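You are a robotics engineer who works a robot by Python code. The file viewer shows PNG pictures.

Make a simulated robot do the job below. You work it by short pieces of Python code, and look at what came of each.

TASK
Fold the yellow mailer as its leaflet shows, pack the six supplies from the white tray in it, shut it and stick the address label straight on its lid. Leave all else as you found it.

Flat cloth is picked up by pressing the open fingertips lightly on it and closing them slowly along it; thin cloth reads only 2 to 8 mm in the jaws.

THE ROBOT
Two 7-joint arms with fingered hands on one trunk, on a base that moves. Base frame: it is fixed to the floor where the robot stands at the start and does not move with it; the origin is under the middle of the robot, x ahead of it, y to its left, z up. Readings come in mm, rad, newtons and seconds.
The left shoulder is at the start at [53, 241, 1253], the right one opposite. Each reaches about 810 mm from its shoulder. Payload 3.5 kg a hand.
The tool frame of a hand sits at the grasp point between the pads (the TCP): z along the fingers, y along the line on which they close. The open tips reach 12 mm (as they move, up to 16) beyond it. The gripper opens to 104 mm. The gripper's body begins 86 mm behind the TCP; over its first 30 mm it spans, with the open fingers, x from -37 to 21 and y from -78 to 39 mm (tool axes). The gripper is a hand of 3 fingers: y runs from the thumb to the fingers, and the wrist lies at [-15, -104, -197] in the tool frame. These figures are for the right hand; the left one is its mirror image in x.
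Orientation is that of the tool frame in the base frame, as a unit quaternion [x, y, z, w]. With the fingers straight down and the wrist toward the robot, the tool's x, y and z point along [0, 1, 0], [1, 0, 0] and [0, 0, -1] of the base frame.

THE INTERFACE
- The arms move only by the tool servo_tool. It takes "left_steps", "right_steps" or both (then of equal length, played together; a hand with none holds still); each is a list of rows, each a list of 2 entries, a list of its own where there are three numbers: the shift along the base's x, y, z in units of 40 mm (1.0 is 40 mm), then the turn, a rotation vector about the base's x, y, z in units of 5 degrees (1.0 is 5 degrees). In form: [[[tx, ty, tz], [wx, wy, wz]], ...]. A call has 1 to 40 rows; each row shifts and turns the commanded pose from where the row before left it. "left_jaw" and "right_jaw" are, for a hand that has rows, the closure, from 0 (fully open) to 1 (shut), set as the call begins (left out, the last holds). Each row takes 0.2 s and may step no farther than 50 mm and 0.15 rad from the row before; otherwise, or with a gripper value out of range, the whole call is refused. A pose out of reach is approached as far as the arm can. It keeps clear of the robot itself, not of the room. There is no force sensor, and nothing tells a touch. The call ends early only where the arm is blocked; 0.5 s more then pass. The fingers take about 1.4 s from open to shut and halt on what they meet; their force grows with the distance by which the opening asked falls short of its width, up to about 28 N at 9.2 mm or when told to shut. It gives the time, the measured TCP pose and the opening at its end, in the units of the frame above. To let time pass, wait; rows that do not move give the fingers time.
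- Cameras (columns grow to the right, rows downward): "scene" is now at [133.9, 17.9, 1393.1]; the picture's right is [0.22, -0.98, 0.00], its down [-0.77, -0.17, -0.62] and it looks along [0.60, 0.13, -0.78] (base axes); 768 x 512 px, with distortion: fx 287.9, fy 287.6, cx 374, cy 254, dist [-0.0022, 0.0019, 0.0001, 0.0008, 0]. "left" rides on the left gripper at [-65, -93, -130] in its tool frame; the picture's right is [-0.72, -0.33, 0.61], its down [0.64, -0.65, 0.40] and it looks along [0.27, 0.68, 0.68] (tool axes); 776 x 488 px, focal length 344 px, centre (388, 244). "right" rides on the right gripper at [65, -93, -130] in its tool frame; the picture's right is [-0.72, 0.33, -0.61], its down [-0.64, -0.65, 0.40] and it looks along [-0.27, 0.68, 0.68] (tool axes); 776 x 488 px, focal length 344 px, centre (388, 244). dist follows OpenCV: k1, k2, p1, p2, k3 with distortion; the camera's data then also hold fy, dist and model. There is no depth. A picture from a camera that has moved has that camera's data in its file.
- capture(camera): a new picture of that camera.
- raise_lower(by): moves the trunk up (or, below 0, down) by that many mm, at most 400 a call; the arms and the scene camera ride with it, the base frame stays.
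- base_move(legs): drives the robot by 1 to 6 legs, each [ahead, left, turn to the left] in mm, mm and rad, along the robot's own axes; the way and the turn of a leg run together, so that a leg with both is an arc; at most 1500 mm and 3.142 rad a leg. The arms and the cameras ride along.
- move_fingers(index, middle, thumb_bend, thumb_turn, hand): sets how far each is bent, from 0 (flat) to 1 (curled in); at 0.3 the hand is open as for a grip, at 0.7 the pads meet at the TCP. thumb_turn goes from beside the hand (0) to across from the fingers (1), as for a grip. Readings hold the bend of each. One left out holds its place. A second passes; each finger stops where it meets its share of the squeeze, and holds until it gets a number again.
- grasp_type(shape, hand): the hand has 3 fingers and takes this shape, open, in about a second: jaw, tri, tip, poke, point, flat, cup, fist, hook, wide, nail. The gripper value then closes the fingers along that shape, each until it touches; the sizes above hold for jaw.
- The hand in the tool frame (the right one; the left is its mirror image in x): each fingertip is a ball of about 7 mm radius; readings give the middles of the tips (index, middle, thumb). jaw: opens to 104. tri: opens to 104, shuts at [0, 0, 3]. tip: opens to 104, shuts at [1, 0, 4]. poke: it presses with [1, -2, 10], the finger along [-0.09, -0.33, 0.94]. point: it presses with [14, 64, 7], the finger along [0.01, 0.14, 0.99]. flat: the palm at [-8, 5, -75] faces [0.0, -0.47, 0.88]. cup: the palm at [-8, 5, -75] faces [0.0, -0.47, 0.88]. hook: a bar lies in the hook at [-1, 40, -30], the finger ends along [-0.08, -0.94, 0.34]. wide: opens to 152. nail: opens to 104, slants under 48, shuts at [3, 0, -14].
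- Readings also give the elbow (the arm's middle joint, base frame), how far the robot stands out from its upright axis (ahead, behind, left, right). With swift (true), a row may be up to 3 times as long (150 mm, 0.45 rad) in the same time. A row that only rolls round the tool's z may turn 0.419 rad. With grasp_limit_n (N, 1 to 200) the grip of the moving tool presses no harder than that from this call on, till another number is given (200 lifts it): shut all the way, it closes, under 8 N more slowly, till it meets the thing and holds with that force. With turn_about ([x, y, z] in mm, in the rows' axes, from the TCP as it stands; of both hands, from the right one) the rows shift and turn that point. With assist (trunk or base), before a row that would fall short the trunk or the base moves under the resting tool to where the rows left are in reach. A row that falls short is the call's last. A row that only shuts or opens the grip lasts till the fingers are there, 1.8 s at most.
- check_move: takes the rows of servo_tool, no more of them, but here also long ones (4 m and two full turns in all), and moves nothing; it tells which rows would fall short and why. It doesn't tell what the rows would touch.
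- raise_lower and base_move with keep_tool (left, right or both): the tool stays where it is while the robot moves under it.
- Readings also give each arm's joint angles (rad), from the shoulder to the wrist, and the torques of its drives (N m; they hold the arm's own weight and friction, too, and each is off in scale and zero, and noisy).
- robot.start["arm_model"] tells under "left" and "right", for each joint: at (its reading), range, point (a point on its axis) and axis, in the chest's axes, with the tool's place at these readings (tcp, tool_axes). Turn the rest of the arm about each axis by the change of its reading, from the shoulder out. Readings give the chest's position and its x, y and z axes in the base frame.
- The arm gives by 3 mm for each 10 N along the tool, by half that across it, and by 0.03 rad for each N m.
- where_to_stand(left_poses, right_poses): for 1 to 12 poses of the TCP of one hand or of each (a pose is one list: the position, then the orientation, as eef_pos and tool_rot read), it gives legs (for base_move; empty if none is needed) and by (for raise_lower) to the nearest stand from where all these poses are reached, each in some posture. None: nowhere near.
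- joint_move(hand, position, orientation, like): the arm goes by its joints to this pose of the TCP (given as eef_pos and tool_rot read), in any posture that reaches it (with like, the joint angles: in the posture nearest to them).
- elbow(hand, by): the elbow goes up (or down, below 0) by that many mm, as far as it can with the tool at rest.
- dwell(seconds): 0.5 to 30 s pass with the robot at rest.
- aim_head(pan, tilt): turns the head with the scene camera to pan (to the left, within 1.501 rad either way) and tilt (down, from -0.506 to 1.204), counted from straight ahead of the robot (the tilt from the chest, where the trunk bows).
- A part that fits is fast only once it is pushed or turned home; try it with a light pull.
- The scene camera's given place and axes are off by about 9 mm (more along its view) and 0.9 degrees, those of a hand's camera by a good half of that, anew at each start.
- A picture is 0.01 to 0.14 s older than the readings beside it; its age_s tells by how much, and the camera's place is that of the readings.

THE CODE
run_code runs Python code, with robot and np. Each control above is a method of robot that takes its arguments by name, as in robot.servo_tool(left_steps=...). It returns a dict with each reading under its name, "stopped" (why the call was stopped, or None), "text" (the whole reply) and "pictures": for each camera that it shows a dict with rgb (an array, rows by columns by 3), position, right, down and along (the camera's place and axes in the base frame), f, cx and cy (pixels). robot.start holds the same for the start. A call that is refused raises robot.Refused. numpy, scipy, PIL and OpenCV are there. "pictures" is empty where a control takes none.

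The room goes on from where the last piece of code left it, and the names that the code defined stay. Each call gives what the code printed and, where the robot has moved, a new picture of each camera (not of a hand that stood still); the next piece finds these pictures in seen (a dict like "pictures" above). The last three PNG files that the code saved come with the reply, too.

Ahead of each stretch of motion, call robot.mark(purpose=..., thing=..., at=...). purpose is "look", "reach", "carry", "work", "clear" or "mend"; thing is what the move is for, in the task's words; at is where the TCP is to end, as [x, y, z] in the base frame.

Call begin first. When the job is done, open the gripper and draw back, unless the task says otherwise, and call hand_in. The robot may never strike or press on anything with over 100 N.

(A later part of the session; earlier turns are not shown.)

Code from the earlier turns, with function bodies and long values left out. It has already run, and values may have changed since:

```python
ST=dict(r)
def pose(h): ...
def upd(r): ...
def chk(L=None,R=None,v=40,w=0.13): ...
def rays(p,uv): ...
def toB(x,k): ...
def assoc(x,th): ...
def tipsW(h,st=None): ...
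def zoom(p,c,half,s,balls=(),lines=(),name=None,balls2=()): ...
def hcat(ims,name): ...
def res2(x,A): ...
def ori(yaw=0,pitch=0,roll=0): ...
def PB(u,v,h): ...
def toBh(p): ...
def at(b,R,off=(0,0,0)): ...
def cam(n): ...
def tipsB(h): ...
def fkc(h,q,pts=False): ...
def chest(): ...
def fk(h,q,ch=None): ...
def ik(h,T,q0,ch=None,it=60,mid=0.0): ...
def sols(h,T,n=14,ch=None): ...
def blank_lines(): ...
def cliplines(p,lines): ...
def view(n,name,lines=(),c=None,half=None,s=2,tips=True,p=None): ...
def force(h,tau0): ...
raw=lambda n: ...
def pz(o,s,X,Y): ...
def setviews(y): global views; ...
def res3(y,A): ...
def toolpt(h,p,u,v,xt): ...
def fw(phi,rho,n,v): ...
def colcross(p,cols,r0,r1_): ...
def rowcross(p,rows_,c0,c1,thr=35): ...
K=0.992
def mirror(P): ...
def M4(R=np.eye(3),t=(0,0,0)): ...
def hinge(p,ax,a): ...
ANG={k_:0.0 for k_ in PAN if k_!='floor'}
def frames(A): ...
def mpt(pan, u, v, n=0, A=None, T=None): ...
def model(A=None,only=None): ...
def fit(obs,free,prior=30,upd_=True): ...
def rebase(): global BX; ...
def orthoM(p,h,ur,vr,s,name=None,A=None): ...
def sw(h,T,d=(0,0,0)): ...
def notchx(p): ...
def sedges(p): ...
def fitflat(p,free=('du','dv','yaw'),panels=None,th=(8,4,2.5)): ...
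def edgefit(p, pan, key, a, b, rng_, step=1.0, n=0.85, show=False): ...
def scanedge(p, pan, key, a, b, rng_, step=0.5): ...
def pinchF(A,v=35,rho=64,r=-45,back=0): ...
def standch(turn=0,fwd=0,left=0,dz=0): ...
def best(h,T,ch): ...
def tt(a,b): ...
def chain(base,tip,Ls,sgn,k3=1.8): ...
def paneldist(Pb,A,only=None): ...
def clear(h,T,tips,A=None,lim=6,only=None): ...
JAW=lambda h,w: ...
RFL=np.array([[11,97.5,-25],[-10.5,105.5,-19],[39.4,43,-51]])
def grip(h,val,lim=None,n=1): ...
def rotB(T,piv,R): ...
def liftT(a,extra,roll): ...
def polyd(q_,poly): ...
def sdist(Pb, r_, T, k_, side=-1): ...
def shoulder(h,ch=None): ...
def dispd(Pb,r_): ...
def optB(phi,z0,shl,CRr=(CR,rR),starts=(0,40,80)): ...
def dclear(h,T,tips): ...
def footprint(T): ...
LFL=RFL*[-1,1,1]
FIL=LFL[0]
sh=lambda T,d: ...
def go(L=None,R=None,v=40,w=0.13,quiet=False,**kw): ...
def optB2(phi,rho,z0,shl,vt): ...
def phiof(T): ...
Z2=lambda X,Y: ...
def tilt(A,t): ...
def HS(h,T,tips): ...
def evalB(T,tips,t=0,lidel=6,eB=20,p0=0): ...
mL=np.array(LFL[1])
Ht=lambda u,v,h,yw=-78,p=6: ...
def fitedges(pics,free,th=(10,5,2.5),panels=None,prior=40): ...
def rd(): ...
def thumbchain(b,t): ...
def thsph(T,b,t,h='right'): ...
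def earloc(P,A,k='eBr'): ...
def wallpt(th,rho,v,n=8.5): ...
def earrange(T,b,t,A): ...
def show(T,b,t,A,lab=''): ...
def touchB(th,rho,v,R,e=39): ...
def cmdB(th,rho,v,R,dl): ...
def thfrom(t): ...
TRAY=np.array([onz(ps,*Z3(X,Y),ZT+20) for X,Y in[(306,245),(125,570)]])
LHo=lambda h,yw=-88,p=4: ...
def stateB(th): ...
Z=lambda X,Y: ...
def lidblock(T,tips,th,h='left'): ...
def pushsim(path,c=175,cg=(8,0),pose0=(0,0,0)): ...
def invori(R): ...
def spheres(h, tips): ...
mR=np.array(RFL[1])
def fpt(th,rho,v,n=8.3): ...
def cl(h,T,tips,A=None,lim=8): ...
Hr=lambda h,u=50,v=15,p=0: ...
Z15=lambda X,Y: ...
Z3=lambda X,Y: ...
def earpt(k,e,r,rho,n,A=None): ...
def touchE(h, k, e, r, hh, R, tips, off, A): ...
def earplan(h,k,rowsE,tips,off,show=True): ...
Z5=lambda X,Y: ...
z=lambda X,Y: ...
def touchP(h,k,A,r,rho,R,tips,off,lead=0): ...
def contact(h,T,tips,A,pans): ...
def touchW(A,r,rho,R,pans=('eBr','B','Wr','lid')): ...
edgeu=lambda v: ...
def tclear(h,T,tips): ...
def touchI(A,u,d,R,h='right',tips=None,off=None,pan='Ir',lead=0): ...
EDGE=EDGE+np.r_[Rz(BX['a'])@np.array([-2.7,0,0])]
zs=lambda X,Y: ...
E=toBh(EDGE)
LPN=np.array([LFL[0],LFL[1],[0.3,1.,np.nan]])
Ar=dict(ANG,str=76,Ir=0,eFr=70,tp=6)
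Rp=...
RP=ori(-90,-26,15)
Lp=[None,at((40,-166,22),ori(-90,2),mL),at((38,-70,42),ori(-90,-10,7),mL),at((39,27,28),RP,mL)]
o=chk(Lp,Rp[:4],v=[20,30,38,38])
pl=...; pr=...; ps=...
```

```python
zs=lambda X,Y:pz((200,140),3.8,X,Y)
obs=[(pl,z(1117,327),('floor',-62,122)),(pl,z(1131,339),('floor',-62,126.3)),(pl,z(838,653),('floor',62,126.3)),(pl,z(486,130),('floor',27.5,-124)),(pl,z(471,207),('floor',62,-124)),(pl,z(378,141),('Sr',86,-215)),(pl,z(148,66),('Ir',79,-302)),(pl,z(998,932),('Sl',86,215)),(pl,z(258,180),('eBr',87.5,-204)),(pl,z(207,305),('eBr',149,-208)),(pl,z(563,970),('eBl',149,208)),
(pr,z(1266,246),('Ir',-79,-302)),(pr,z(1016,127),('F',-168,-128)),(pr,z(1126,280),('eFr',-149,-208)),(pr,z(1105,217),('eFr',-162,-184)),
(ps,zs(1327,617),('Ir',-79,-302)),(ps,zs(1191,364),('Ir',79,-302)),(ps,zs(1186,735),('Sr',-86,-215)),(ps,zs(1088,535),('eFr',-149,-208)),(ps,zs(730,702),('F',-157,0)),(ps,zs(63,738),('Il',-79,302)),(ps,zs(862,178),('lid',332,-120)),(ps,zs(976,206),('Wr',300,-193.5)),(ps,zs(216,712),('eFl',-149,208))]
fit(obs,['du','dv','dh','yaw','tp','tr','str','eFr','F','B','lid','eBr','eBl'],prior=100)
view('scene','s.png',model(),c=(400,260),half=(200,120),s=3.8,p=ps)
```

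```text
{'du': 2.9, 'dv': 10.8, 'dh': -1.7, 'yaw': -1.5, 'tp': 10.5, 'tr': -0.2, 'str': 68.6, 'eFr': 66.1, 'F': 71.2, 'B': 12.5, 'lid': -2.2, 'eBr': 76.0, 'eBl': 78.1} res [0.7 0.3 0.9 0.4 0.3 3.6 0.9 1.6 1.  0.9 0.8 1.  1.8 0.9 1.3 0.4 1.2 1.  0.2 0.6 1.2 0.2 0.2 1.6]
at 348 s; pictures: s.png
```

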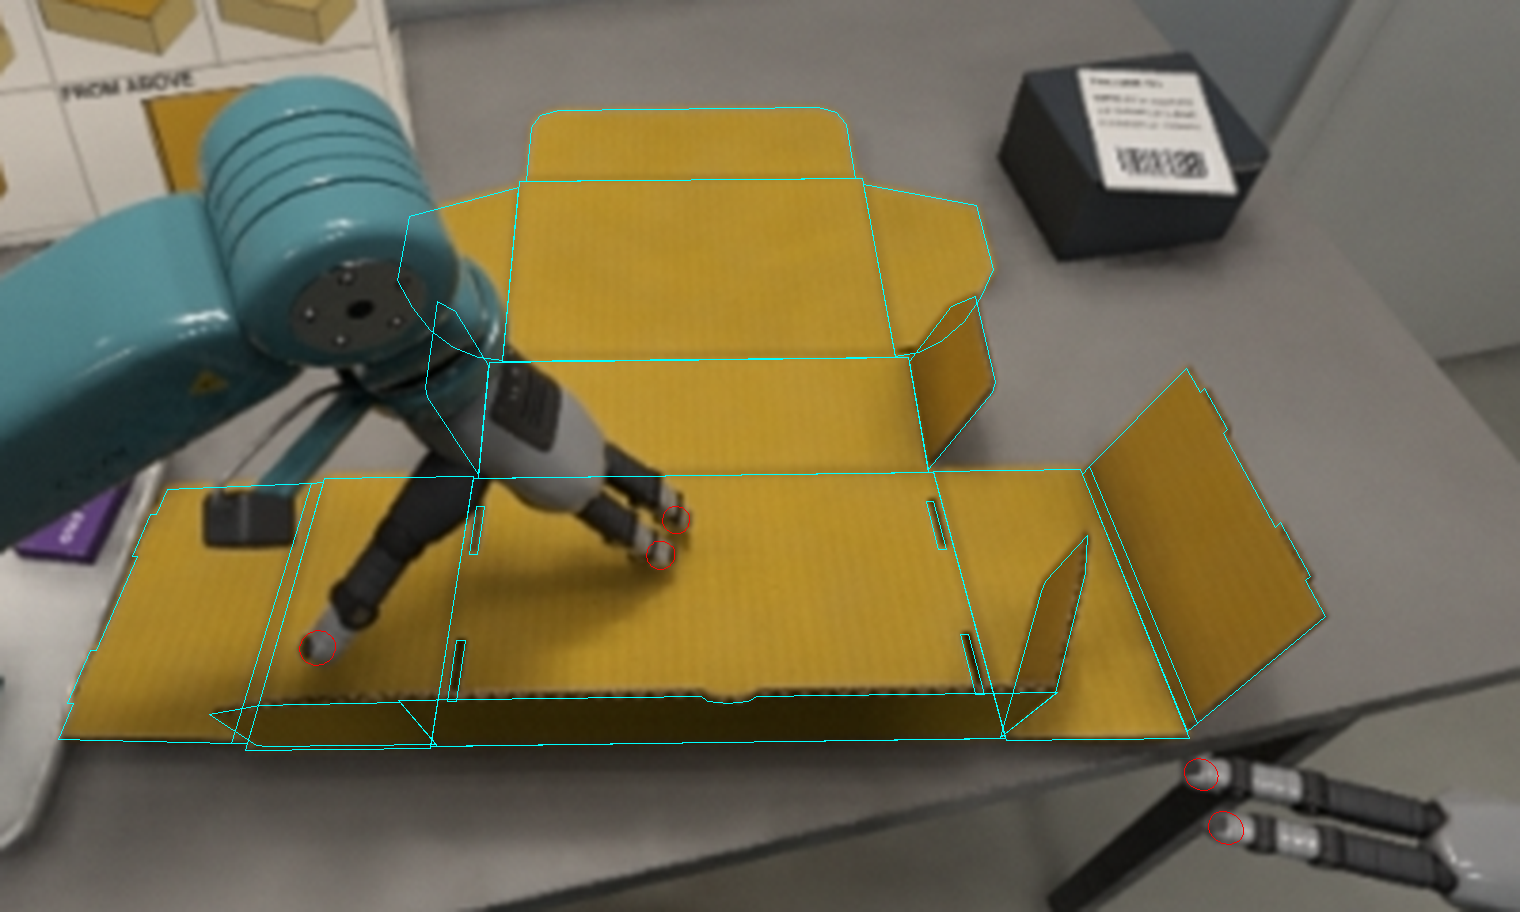

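```python
ANG.update(dh=0.,tr=0.); rebase(); E=toBh(EDGE); print(E, toBh(TRAY))
upd(robot.move_fingers(thumb_bend=0.2,thumb_turn=1.0,hand='left')); print(ST['left_bend'],ST['left_fingertips'])
RP=ori(-90,-26,15)
Rp=[at((-84,-203,11),ori(72,32),mR),at((-62,-200,12),ori(73,31),mR),None]
Lp=[at((39,27,24),RP,mL),at((39,27,20),RP,mL),at((39,27,-10),RP,mL)]
for T in Rp[:2]: print(cl('right',T,RFL,ANG,12),tclear('right',T,RFL),sw('right',T)[0])
o=chk(Lp,Rp,v=[20,16,12])
if 'every row' in o['text'] and ST['left_bend'][3]>0.8:
    go(Lp,Rp,v=[20,16,12])
    print(tipsB('left'),tipsB('right'),ST['left_bend'],ST['left_fingertips'],toBh(pose('left')[0]),invori(pose('left')[1]))
    ANG.update(tp=0.,Sr=14)
    ps=view('scene','s.png',model(),c=(400,260),half=(200,120),s=3.8)
    pl=view('left','l.png',model())
```

```text
{'o': array([486.38, 284.75,   0.  ]), 'a': np.float64(-17.40136477904535)}
[[-192.12  324.49    0.  ]
 [ -51.56 -351.68    0.  ]] [[175.5  292.22  20.  ]
 [-94.45 302.23  20.  ]]
[0.0, 0.0, 0.3, 0.87] [[-10.6, 96.1, -24.6], [11.7, 106.2, -18.2], [-16.3, -68.9, -3.0]]
{'Sr': ('mid2', 3.9), 'str': ('mid2', 5.4), 'Ir': ('mid2', 10.6)} ('mid3', 3.8) 448
{'Sr': ('mid2', -2.8), 'str': ('mid2', -2.8), 'Ir': ('mid2', 3.8)} ('mid3', 4.7) 454
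every row is in reach
left fingertips at the last pose, as now bent (base frame): [[515.0, 315.0, 815.0], [534.0, 299.0, 811.0], [562.0, 465.0, 868.0]]
right fingertips at the last pose, as now bent (base frame): [[343.0, 115.0, 833.0], [367.0, 112.0, 834.0], [287.0, 82.0, 825.0]]
left [560.3 397.6 847. ] err [ 2.5 -2.1  8. ] rot err [-3.3  0.4 -0.1] w 152.4 q [0.871, 0.48, -1.002, 1.906, -2.32, 1.529, 2.543]
right [310.8  51.1 761.6] err [-2.4 -0.7 -1.5] rot err [-0.4  0.2 -0.2] w 50.3 q [-0.232, 0.853, -0.023, 1.555, 2.149, -1.164, -1.847]
[[ 19.   33.1   6.9]
 [ 43.1  21.    6.1]
 [ 36.5 191.8  53. ]] [[ -87.  -204.9   10.6]
 [ -63.2 -200.7   14.1]
 [-130.8 -253.5    1.7]] [0.0, 0.0, 0.29, 0.98] [[-11.9, 96.2, -24.5], [12.3, 107.8, -21.8], [0.3, -67.9, -1.6]] [ 36.79 129.79  25.3 ] (np.float64(-89.8), np.float64(-22.7), np.float64(15.6))
at 351 s; pictures: scene, right, left, s.png, l.png
```

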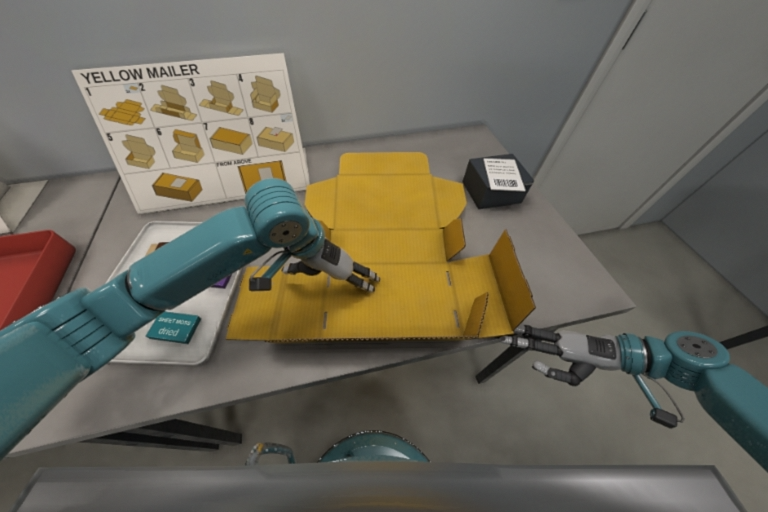

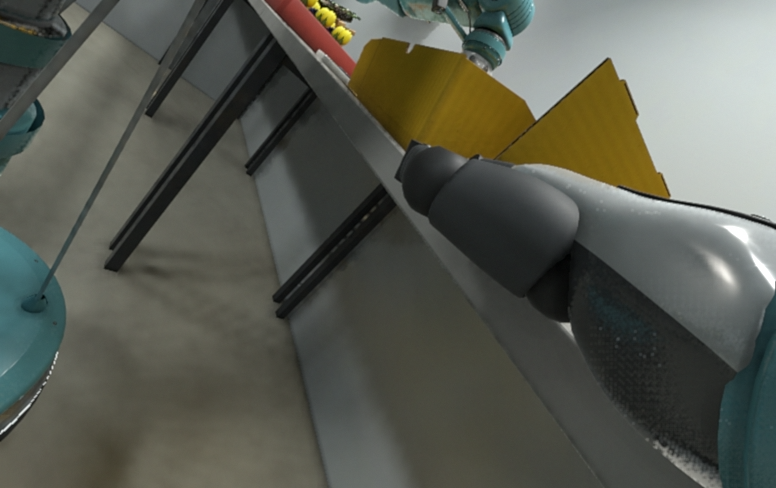

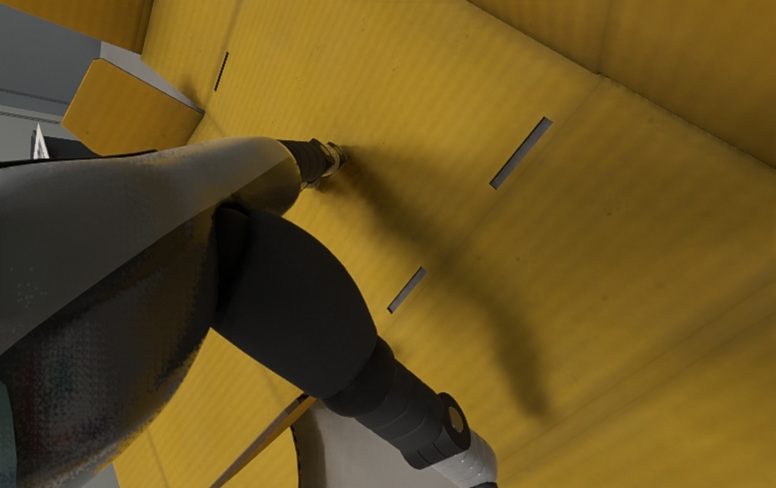

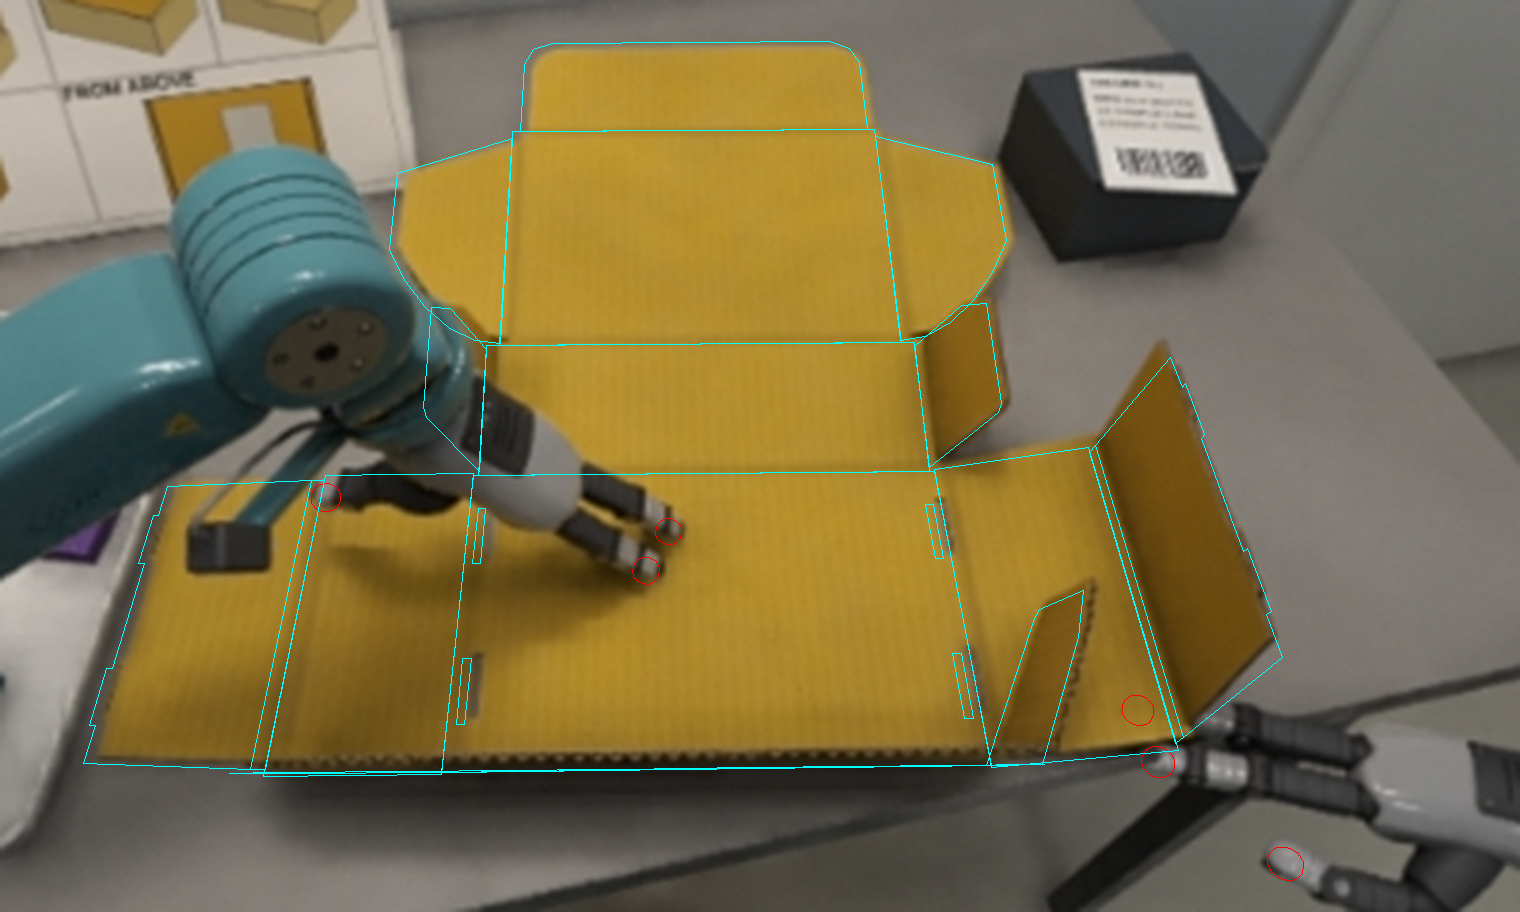

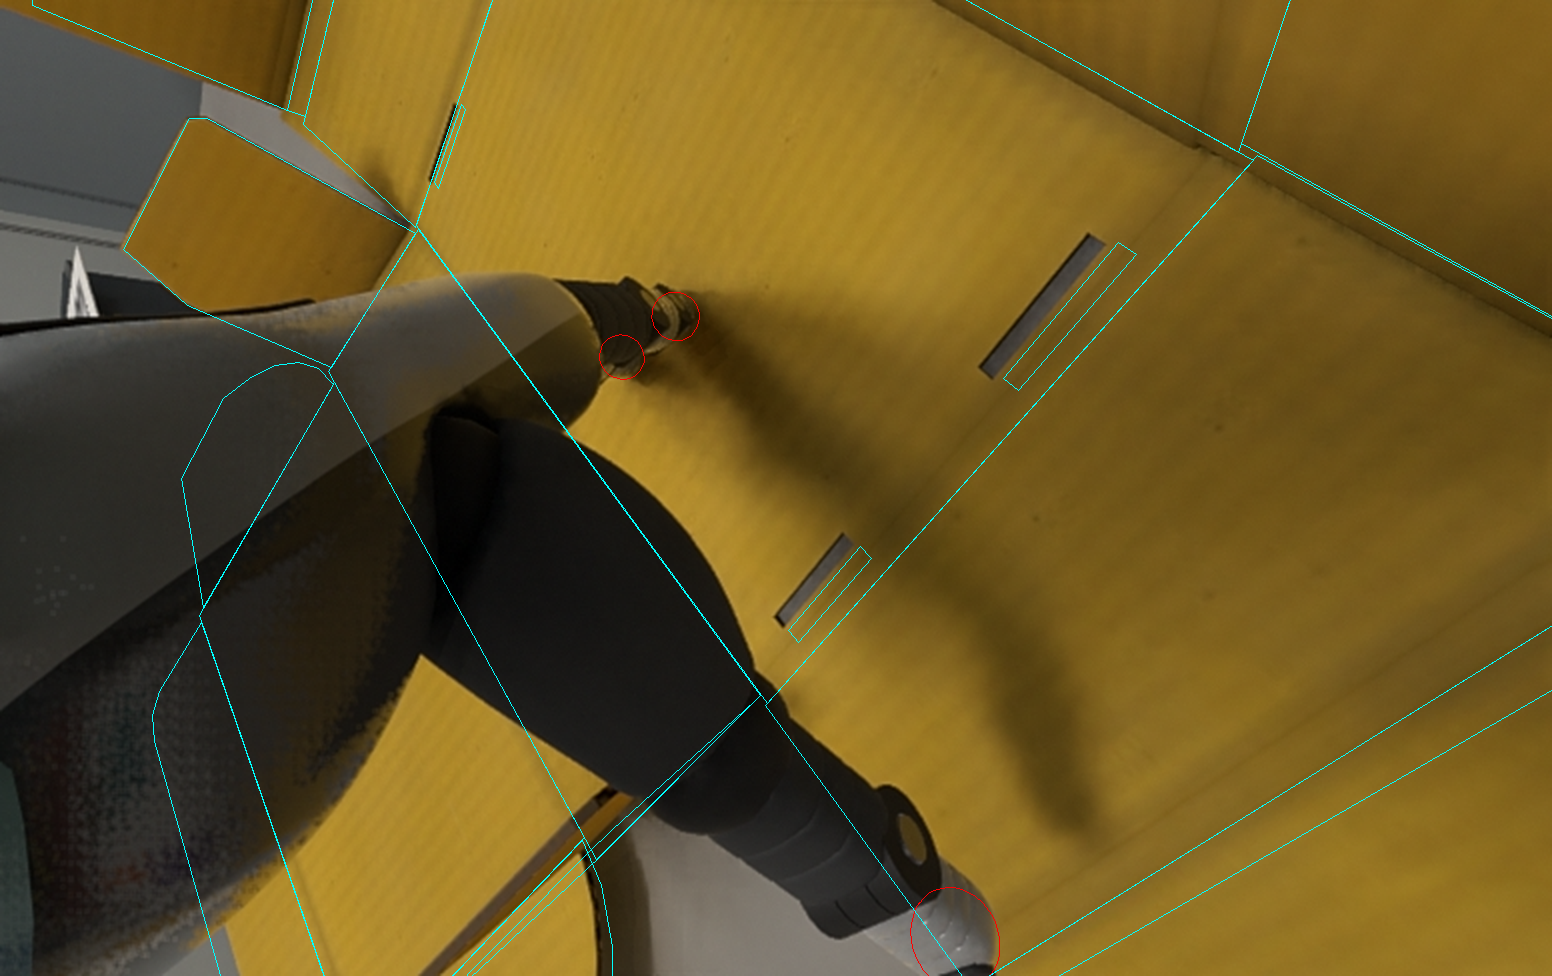

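```python
obs=[(pl,z(1089,233),('floor',-62,122)),(pl,z(1106,244),('floor',-62,126.3)),(pl,z(992,380),('floor',-27.5,126.3)),(pl,z(783,628),('floor',62,126.3)),(pl,z(844,534),('floor',27.5,122)),(pl,z(456,104),('floor',27.5,-124)),(pl,z(431,181),('floor',62,-124)),(pl,z(283,117),('Sr',86,-215)),(pl,z(202,118),('eBr',87.5,-204)),(pl,z(121,248),('eBr',149,-208)),
(ps,zs(1274,638),('Ir',-79,-302)),(ps,zs(1163,340),('Ir',79,-302)),(ps,zs(1098,434),('Sr',86,-215)),(ps,zs(1092,580),('eFr',-149,-208)),(ps,zs(98,755),('Il',-79,302)),(ps,zs(877,130),('lid',332,-120)),(ps,zs(998,164),('Wr',300,-193.5)),(ps,zs(1060,755),('eFr',-165.5,-128))]
fit(obs,['du','dv','yaw','Sr','str','eFr','F','B','lid','eBr'],prior=100); rebase()
def touchS(A,u,d,R,h='right',tips=None,off=None,pan='Sr',lead=0,pans=None):
    tips=RFL if tips is None else tips; off=mR if off is None else off; s_=-1 if pan[-1]=='r' else 1; x=pan[-1]
    for n in np.arange(40,-10,-0.5):
        b=mpt(pan,u/K,s_*(131+d/K),-n,A=A); c=contact(h,at(b,R,off),tips,A,pans or (pan,'st'+x,'I'+x))
        if c[0]<0: break
    return mpt(pan,u/K,s_*(131+d/K),-(n-lead),A=A),c
Rp=[]
for sg,u,d,yw,p in[(30,-45,66,77,27),(46,-25,62,82,22),(62,-10,58,86,17),(78,0,55,89,13),(91,5,54,90,10)]:
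    A=dict(ANG,Sr=sg); R=ori(yw,p); b,c=touchS(A,u,d,R,lead=2); T=at(b,R,mR); Rp.append(T); print(sg,b.round(),c,cl('right',T,RFL,A,10),tclear('right',T,RFL),sw('right',T)[0])
print(tipsB('left'),tipsB('right'),toBh(pose('left')[0]))
```

```text
{'du': 1.8, 'dv': -6.4, 'yaw': 0.1, 'Sr': 19.4, 'str': 70.2, 'eFr': 67.5, 'F': 72.5, 'B': 12.0, 'lid': -2.6, 'eBr': 76.6} res [0.3 0.4 0.9 0.2 0.5 0.8 1.  0.8 0.5 0.2 1.5 0.7 0.7 0.6 1.6 1.4 0.6 0.9]
{'o': array([486.19, 278.15,   0.  ]), 'a': np.float64(-17.31422308468596)}
30 [ -45. -192.   26.] (-0.5, 'str', 'mid2', array([ -48., -206.,   -2.])) {'Sr': ('mid2', -2.5), 'str': ('mid2', -2.5), 'Ir': ('mid2', 4.2)} ('mid3', 18.3) 452
46 [ -25. -177.   41.] (-0.5, 'Sr', 'mid2', array([ -27., -210.,   -8.])) {'Sr': ('mid2', -2.5), 'str': ('mid2', -1.7), 'Ir': ('mid2', 5.2)} ('mid3', 34.0) 446
62 [ -10. -162.   49.] (-0.1, 'Sr', 'mid3', array([ -10., -188.,   -7.])) {'eFr': ('mid3', 5.0), 'Sr': ('mid3', -2.1), 'str': ('mid2', 3.7)} ('mid3', 41.9) 442
78 [   0. -147.   53.] (-0.1, 'Sr', 'mid3', array([  -0., -185.,   -7.])) {'eFr': ('idx3', -4.4), 'Sr': ('mid3', -2.1), 'str': ('mid2', 9.1)} ('mid3', 46.1) 439
91 [   5. -135.   55.] (-0.2, 'Sr', 'mid3', array([   5., -184.,   -7.])) {'eFr': ('idx2', 5.0), 'Sr': ('mid3', -2.2)} ('mid3', 47.6) 433
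[[ 17.3  39.5   6.9]
 [ 41.3  27.3   6.1]
 [ 35.  198.1  53. ]] [[ -89.1 -198.4   10.6]
 [ -65.2 -194.2   14.1]
 [-133.  -246.9    1.7]] [ 35.2 136.1  25.3]
at 351 s; pictures: none, as the robot has not moved
```

```python
o=chk(None,Rp,v=11)
if 'every row' in o['text']:
    robot.mark(purpose='work',thing='right side wall of the mailer',at=Rp[-1][0].tolist())
    go(None,Rp,v=11)
    print(tipsB('left'),tipsB('right'))
    ANG.update(Sr=91,eFr=90,F=78)
    ps=view('scene','s.png',model(),c=(400,260),half=(200,120),s=3.8)
    pl=view('left','l.png',model()); pr=view('right','r.png',model())
```

```text
every row is in reach
right fingertips at the last pose, as now bent (base frame): [[426.0, 144.0, 880.0], [450.0, 150.0, 879.0], [383.0, 97.0, 894.0]]
right [408.3  53.3 840.4] err [-2.5 -1.6  0.8] rot err [-0.4 -0.  -0.1] w 50.4 q [0.45, 0.925, -0.426, 1.669, 1.745, -1.354, -1.325]
[[ 20.1  38.2   8. ]
 [ 41.4  26.9   6.2]
 [ 35.4 196.3  53.7]] [[ -18.9 -147.4   58.6]
 [  -3.1 -144.1   44.9]
 [ -46.6 -205.9   72.4]]
at 355 s; pictures: scene, right, s.png, l.png, r.png
```

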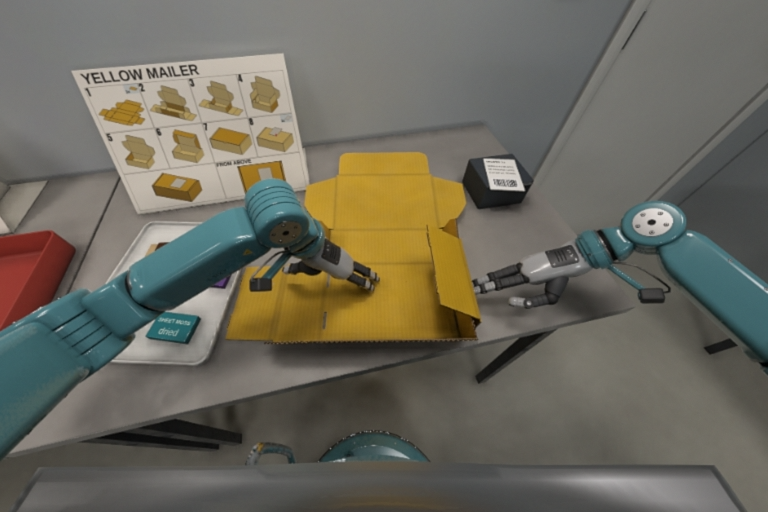

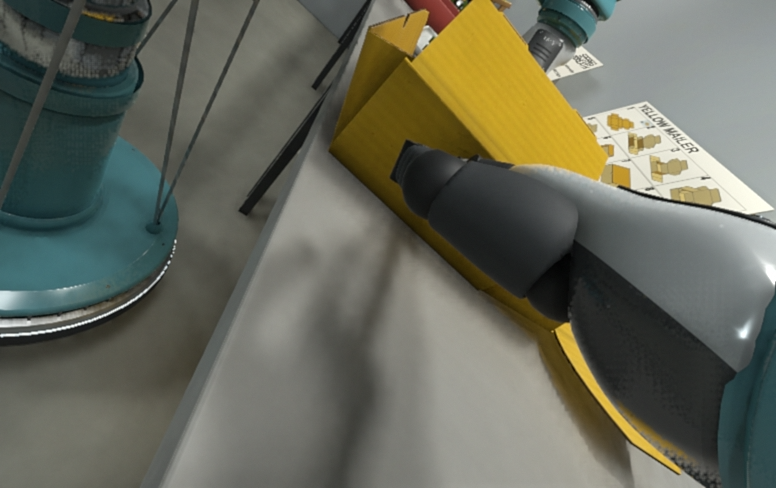

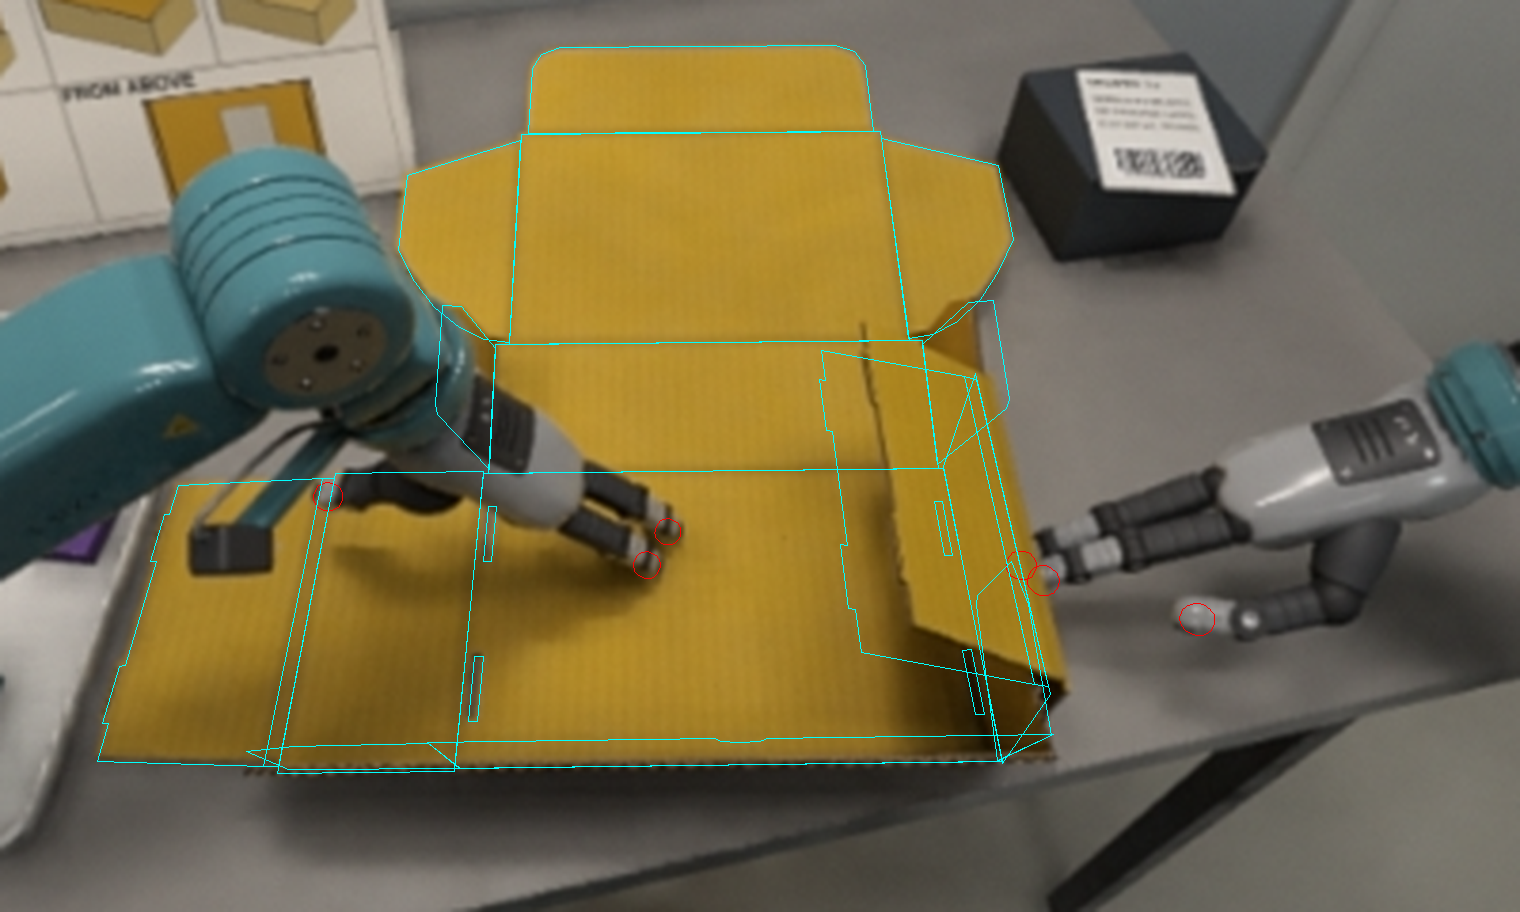

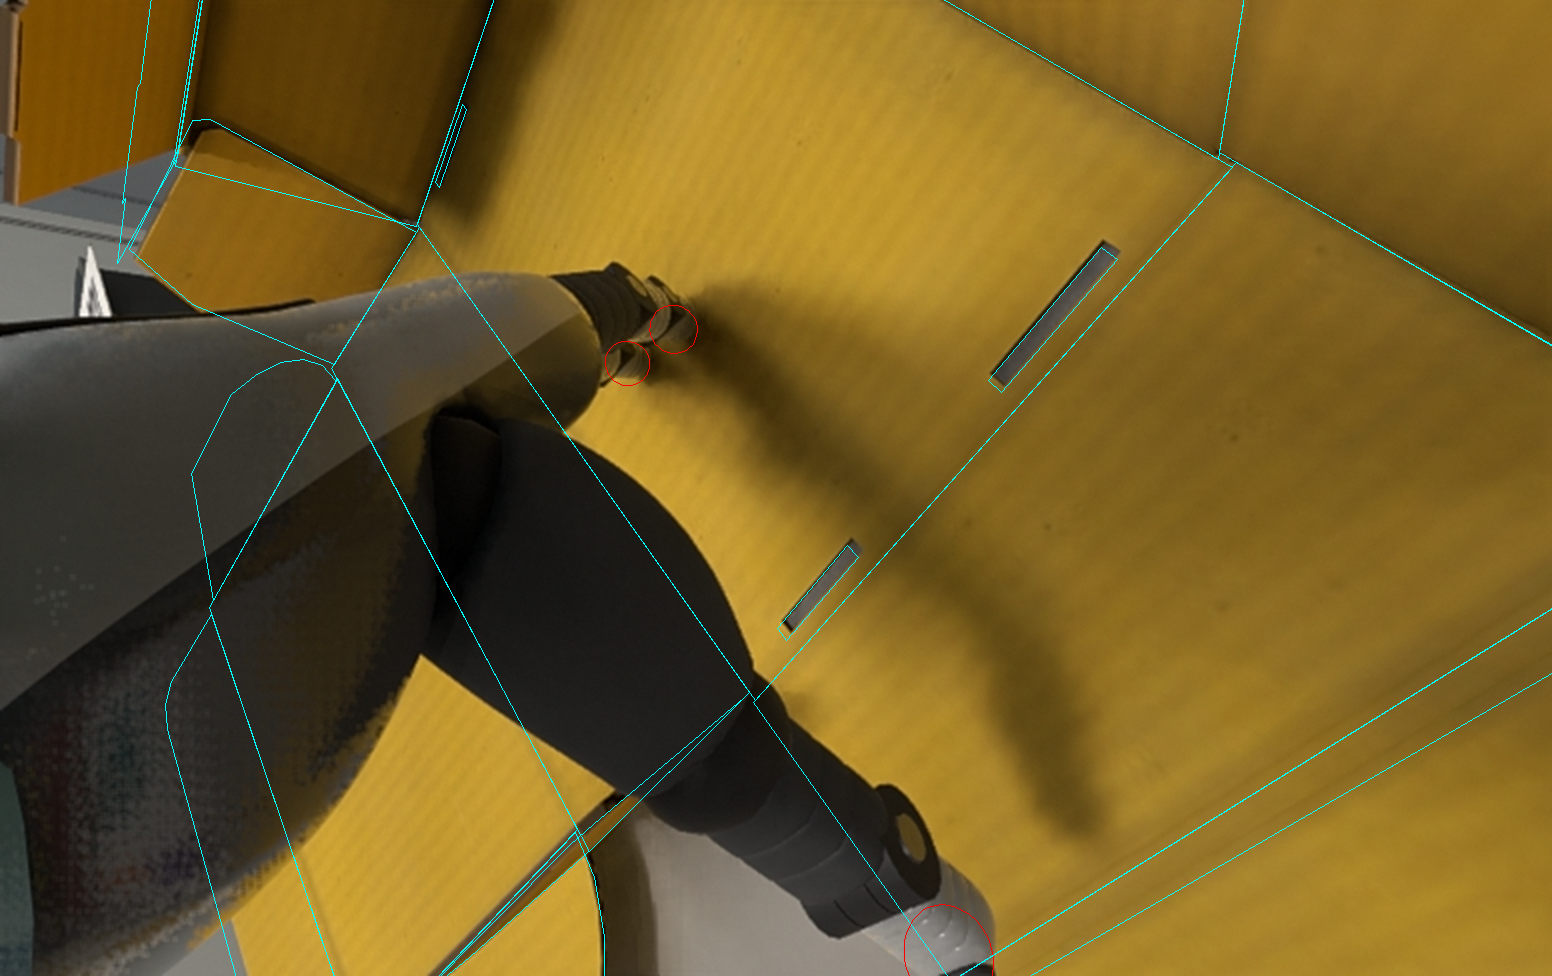

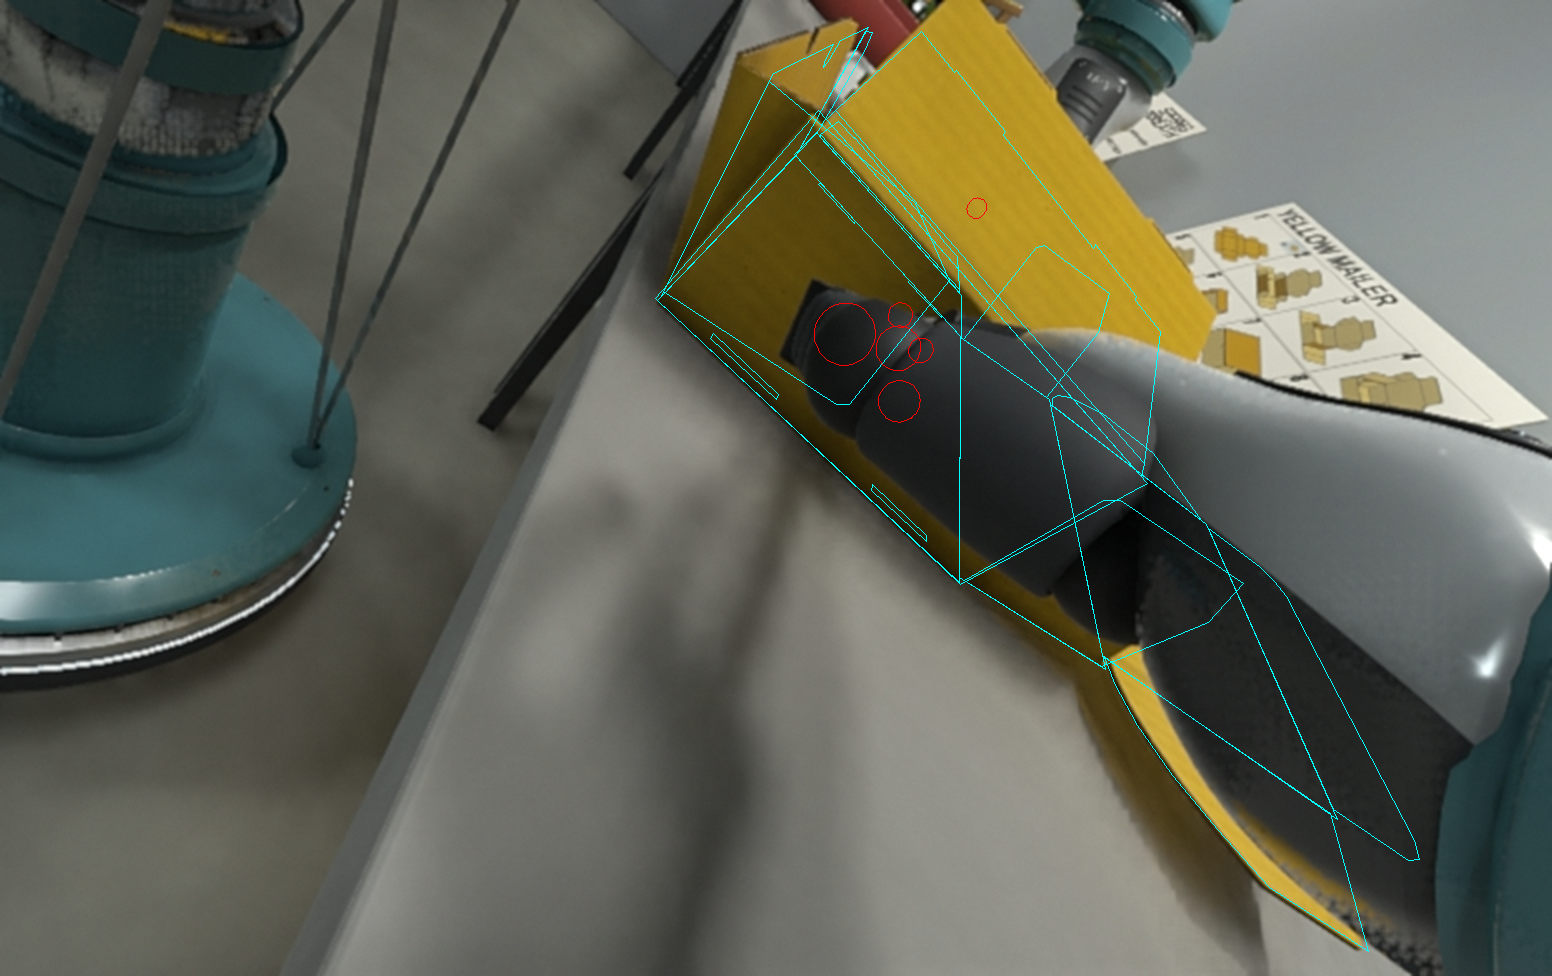

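```python
obs=[(pl,z(1104,239),('floor',-62,122)),(pl,z(1121,250),('floor',-62,126.3)),(pl,z(1004,388),('floor',-27.5,126.3)),(pl,z(790,633),('floor',62,126.3)),(pl,z(852,538),('floor',27.5,122)),(pl,z(18,205),('Ir',79,-302)),(pl,z(216,128),('eBr',87.5,-204)),(pl,z(135,258),('eBr',149,-208)),
(ps,zs(913,624),('Ir',-79,-302)),(ps,zs(863,323),('Ir',79,-302)),(ps,zs(1068,690),('Sr',-86,-215)),(ps,zs(987,374),('Sr',86,-215)),(ps,zs(1054,759),('eFr',-165.5,-128)),(pr,z(736,59),('F',-168,-128)),(pr,z(818,116),('Sr',-86,-215)),(pr,z(1215,320),('Ir',79,-302)),(pr,z(661,298),('Sr',-86,-131))]
ANG.update(str=52,Sr=86,F=69)
fit(obs,['du','dv','yaw','Sr','str','F','eBr'],prior=100)
for e in(85,90,100,110):
    A=dict(ANG,eFr=e); P=np.array([mpt('eFr',-162,-184,A=A),mpt('eFr',-149,-208,A=A)]); print(e,P.round(),{k:v.round(1) for k,v in paneldist(P,A,['Ir','str','Sr']).items()})
view('scene','s.png',model(),c=(460,290),half=(50,70),s=8,p=ps)
view('right','r.png',[],c=(420,70),half=(90,70),s=7,p=pr,tips=False)
```

```text
{'du': -0.6, 'dv': -0.6, 'yaw': 0.4, 'Sr': 85.3, 'str': 63.1, 'F': 70.1, 'eBr': 81.7} res [0.3 0.4 1.5 1.2 1.1 3.5 2.7 3.1 2.3 0.8 1.3 1.  1.2 2.8 2.3 1.9 2.8]
85 [[ -58. -133.   92.]
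 [ -31. -135.   87.]] {'Sr': array([8.2, 3.7]), 'str': array([3.3, 0.7]), 'Ir': array([3.1, 2.2])}
90 [[ -58. -128.   92.]
 [ -31. -128.   88.]] {'Sr': array([11.6,  9.6]), 'str': array([4.7, 3. ]), 'Ir': array([0.6, 1.1])}
100 [[ -59. -118.   91.]
 [ -32. -114.   87.]] {'Sr': array([19.9, 22.9]), 'str': array([13.1, 16.8]), 'Ir': array([3. , 8.7])}
110 [[ -61. -109.   90.]
 [ -36. -101.   86.]] {'Sr': array([28.6, 36.1]), 'str': array([22.2, 30.2]), 'Ir': array([ 8.6, 16.7])}
at 355 s; pictures: s.png, r.png
```

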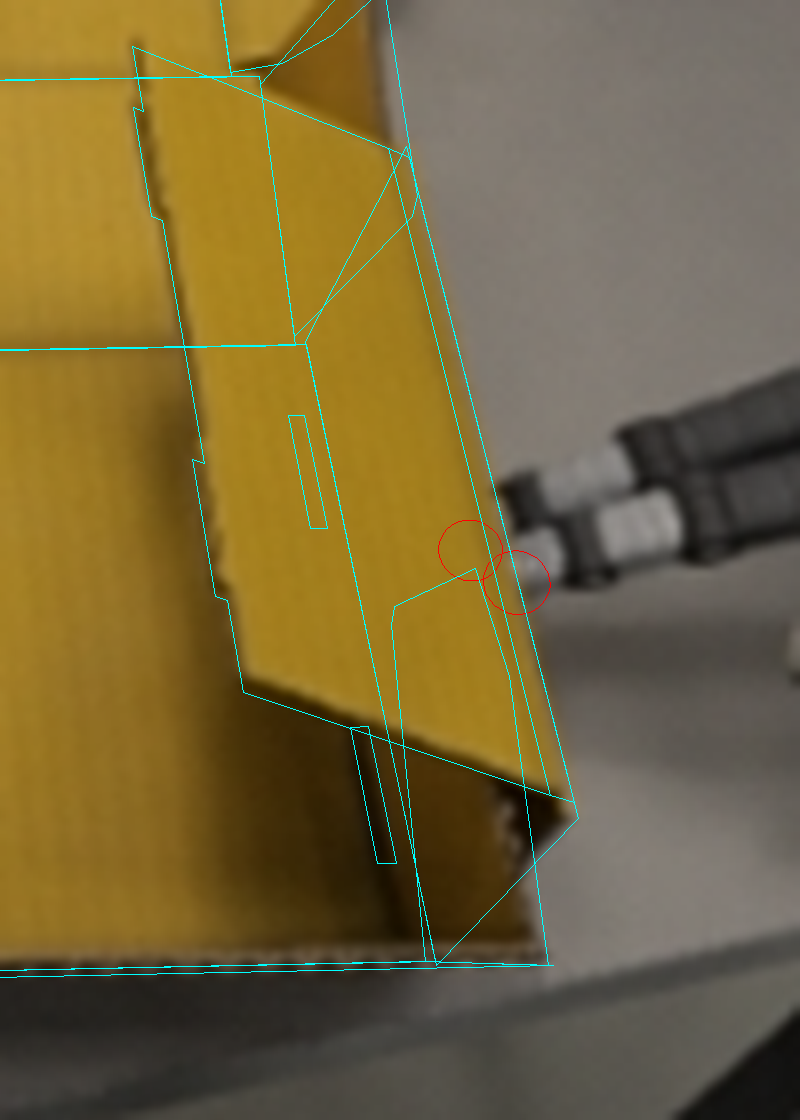

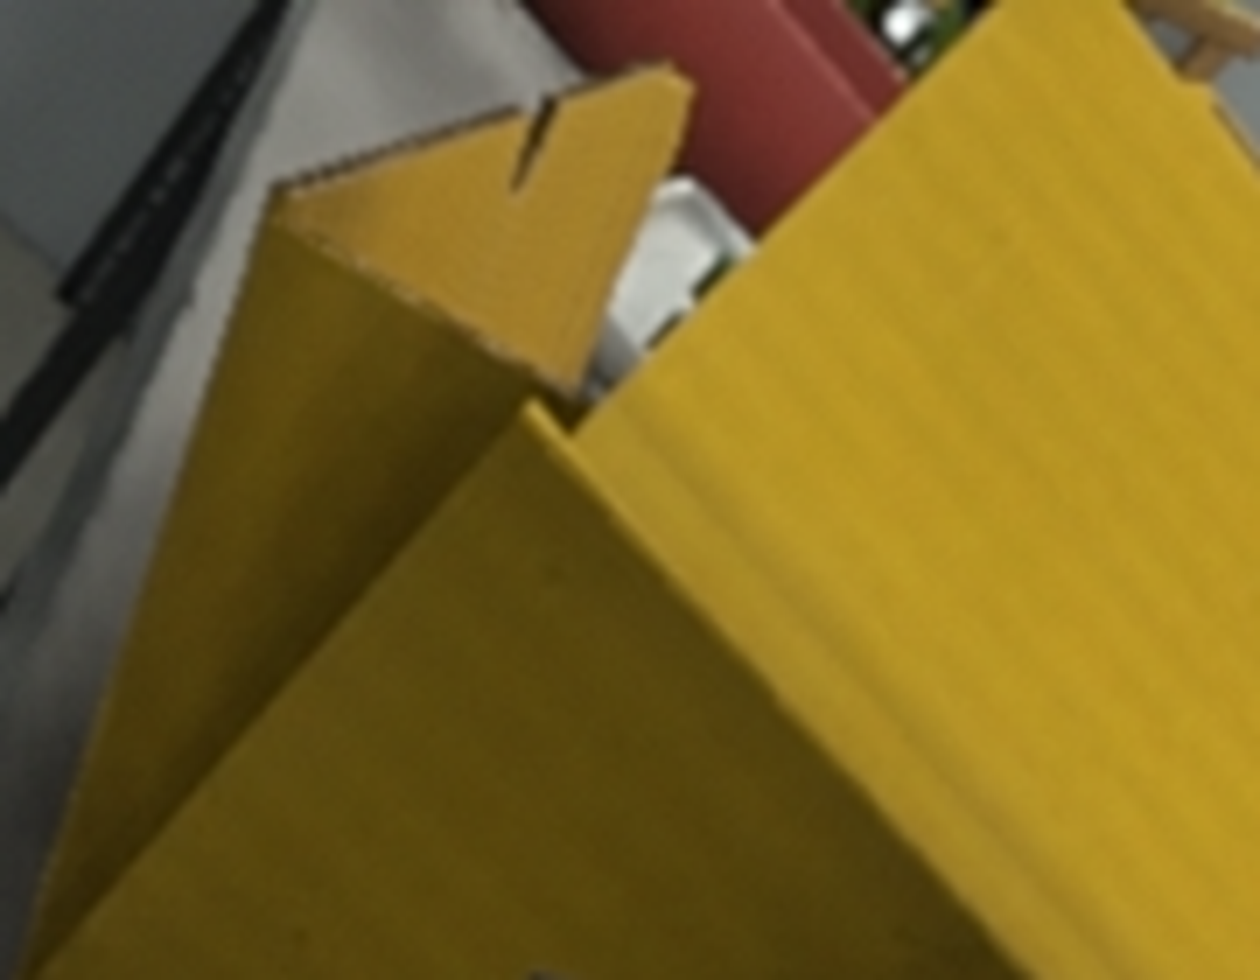

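```python
rebase()
A1=dict(ANG,Sr=48,str=68,eFr=72,eBr=78,F=72,lid=-3)
def touchB2(A,rho,v,R,off,lead=0):
    for n in np.arange(45,-10,-0.5):
        b=mpt('B',85+rho/K,v/K,-n,A=A); c=contact('right',at(b,R,off),RFL,A,('B','eBr','Wr','lid'))
        if c[0]<0: break
    return mpt('B',85+rho/K,v/K,-(n-lead),A=A),c
PBs=[(14,73,-124,72,20),(24,72,-119,74,20),(36,70,-114,78,20),(48,70,-110,84,19),(60,70,-108,89,18),(72,70,-108,93,16),(82,70,-108,95,14),(89,70,-108,96,12)]
for th,rho,v,yw,p in PBs:
    A=dict(A1,B=th); R=ori(yw,p); b,c=touchB2(A,rho,v,R,mR); T=at(b,R,mR); print(th,b.round(),c,cl('right',T,RFL,A,12),dclear('right',T,RFL),sw('right',T)[0])
```

```text
{'o': array([485.41, 277.73,   0.  ]), 'a': np.float64(-16.87675503252963)}
14 [ 160. -124.   -2.] (-0.2, 'B', 'idx3', array([ 135., -132.,   -6.])) {'B': ('idx3', -0.2), 'eBr': ('idx3', -0.2), 'Wr': ('mid2', 7.4), 'table': ('mid3', -9.7)} ('palm', 67.7) 543
24 [ 162. -119.    3.] (-0.3, 'B', 'idx2', array([ 138., -134.,   -4.])) {'B': ('idx2', -0.3), 'eBr': ('idx2', -0.3), 'Wr': ('mid2', 8.3), 'table': ('mid3', -4.6)} ('palm', 63.1) 548
36 [ 162. -114.   13.] (-0.1, 'B', 'idx2', array([ 143., -131.,   -7.])) {'B': ('idx2', -0.1), 'eBr': ('idx2', -0.1), 'Wr': ('mid1', 6.1)} ('palm', 56.8) 556
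48 [ 158. -110.   28.] (-0.3, 'B', 'idx2', array([ 150., -129.,   -7.])) {'B': ('idx2', -0.3), 'eBr': ('idx2', -0.3), 'Sr': ('th3', 8.6), 'Wr': ('mid1', 5.2)} ('palm', 48.0) 566
60 [ 150. -108.   44.] (-0.2, 'eBr', 'idx2', array([ 157., -119.,   -3.])) {'B': ('idx2', -0.2), 'lid': ('idx2', 7.0), 'eBr': ('idx2', -0.2), 'Sr': ('th3', 1.1), 'str': ('th2', 4.2), 'Ir': ('th3', 9.7), 'Wr': ('idx1', -0.0)} ('palm', 47.7) 570
72 [ 141. -108.   56.] (-0.5, 'Wr', 'idx1', array([ 178., -151.,   -9.])) {'B': ('idx2', 3.8), 'lid': ('idx2', 7.6), 'eBr': ('idx2', 3.8), 'Sr': ('th3', 0.3), 'str': ('th3', 1.6), 'Ir': ('th3', 1.9), 'Wr': ('idx1', -0.5)} ('palm', 53.9) 568
82 [ 126. -108.   66.] (-0.3, 'Wr', 'idx1', array([ 184., -151.,   -9.])) {'B': ('idx2', 1.9), 'lid': ('idx3', 4.1), 'eBr': ('idx3', 2.4), 'Sr': ('th3', 10.7), 'str': ('th3', 4.0), 'Ir': ('th3', -5.2), 'Wr': ('idx1', -0.3)} ('palm', 70.7) 554
89 [ 114. -108.   70.] (-0.2, 'B', 'idx3', array([ 158., -119.,   -7.])) {'B': ('idx3', -0.2), 'lid': ('idx3', 1.6), 'eBr': ('idx3', 0.4), 'str': ('th3', 10.9), 'Ir': ('th3', -2.1), 'Wr': ('idx2', 0.0)} ('palm', 83.8) 541
at 355 s; pictures: none, as the robot has not moved
```

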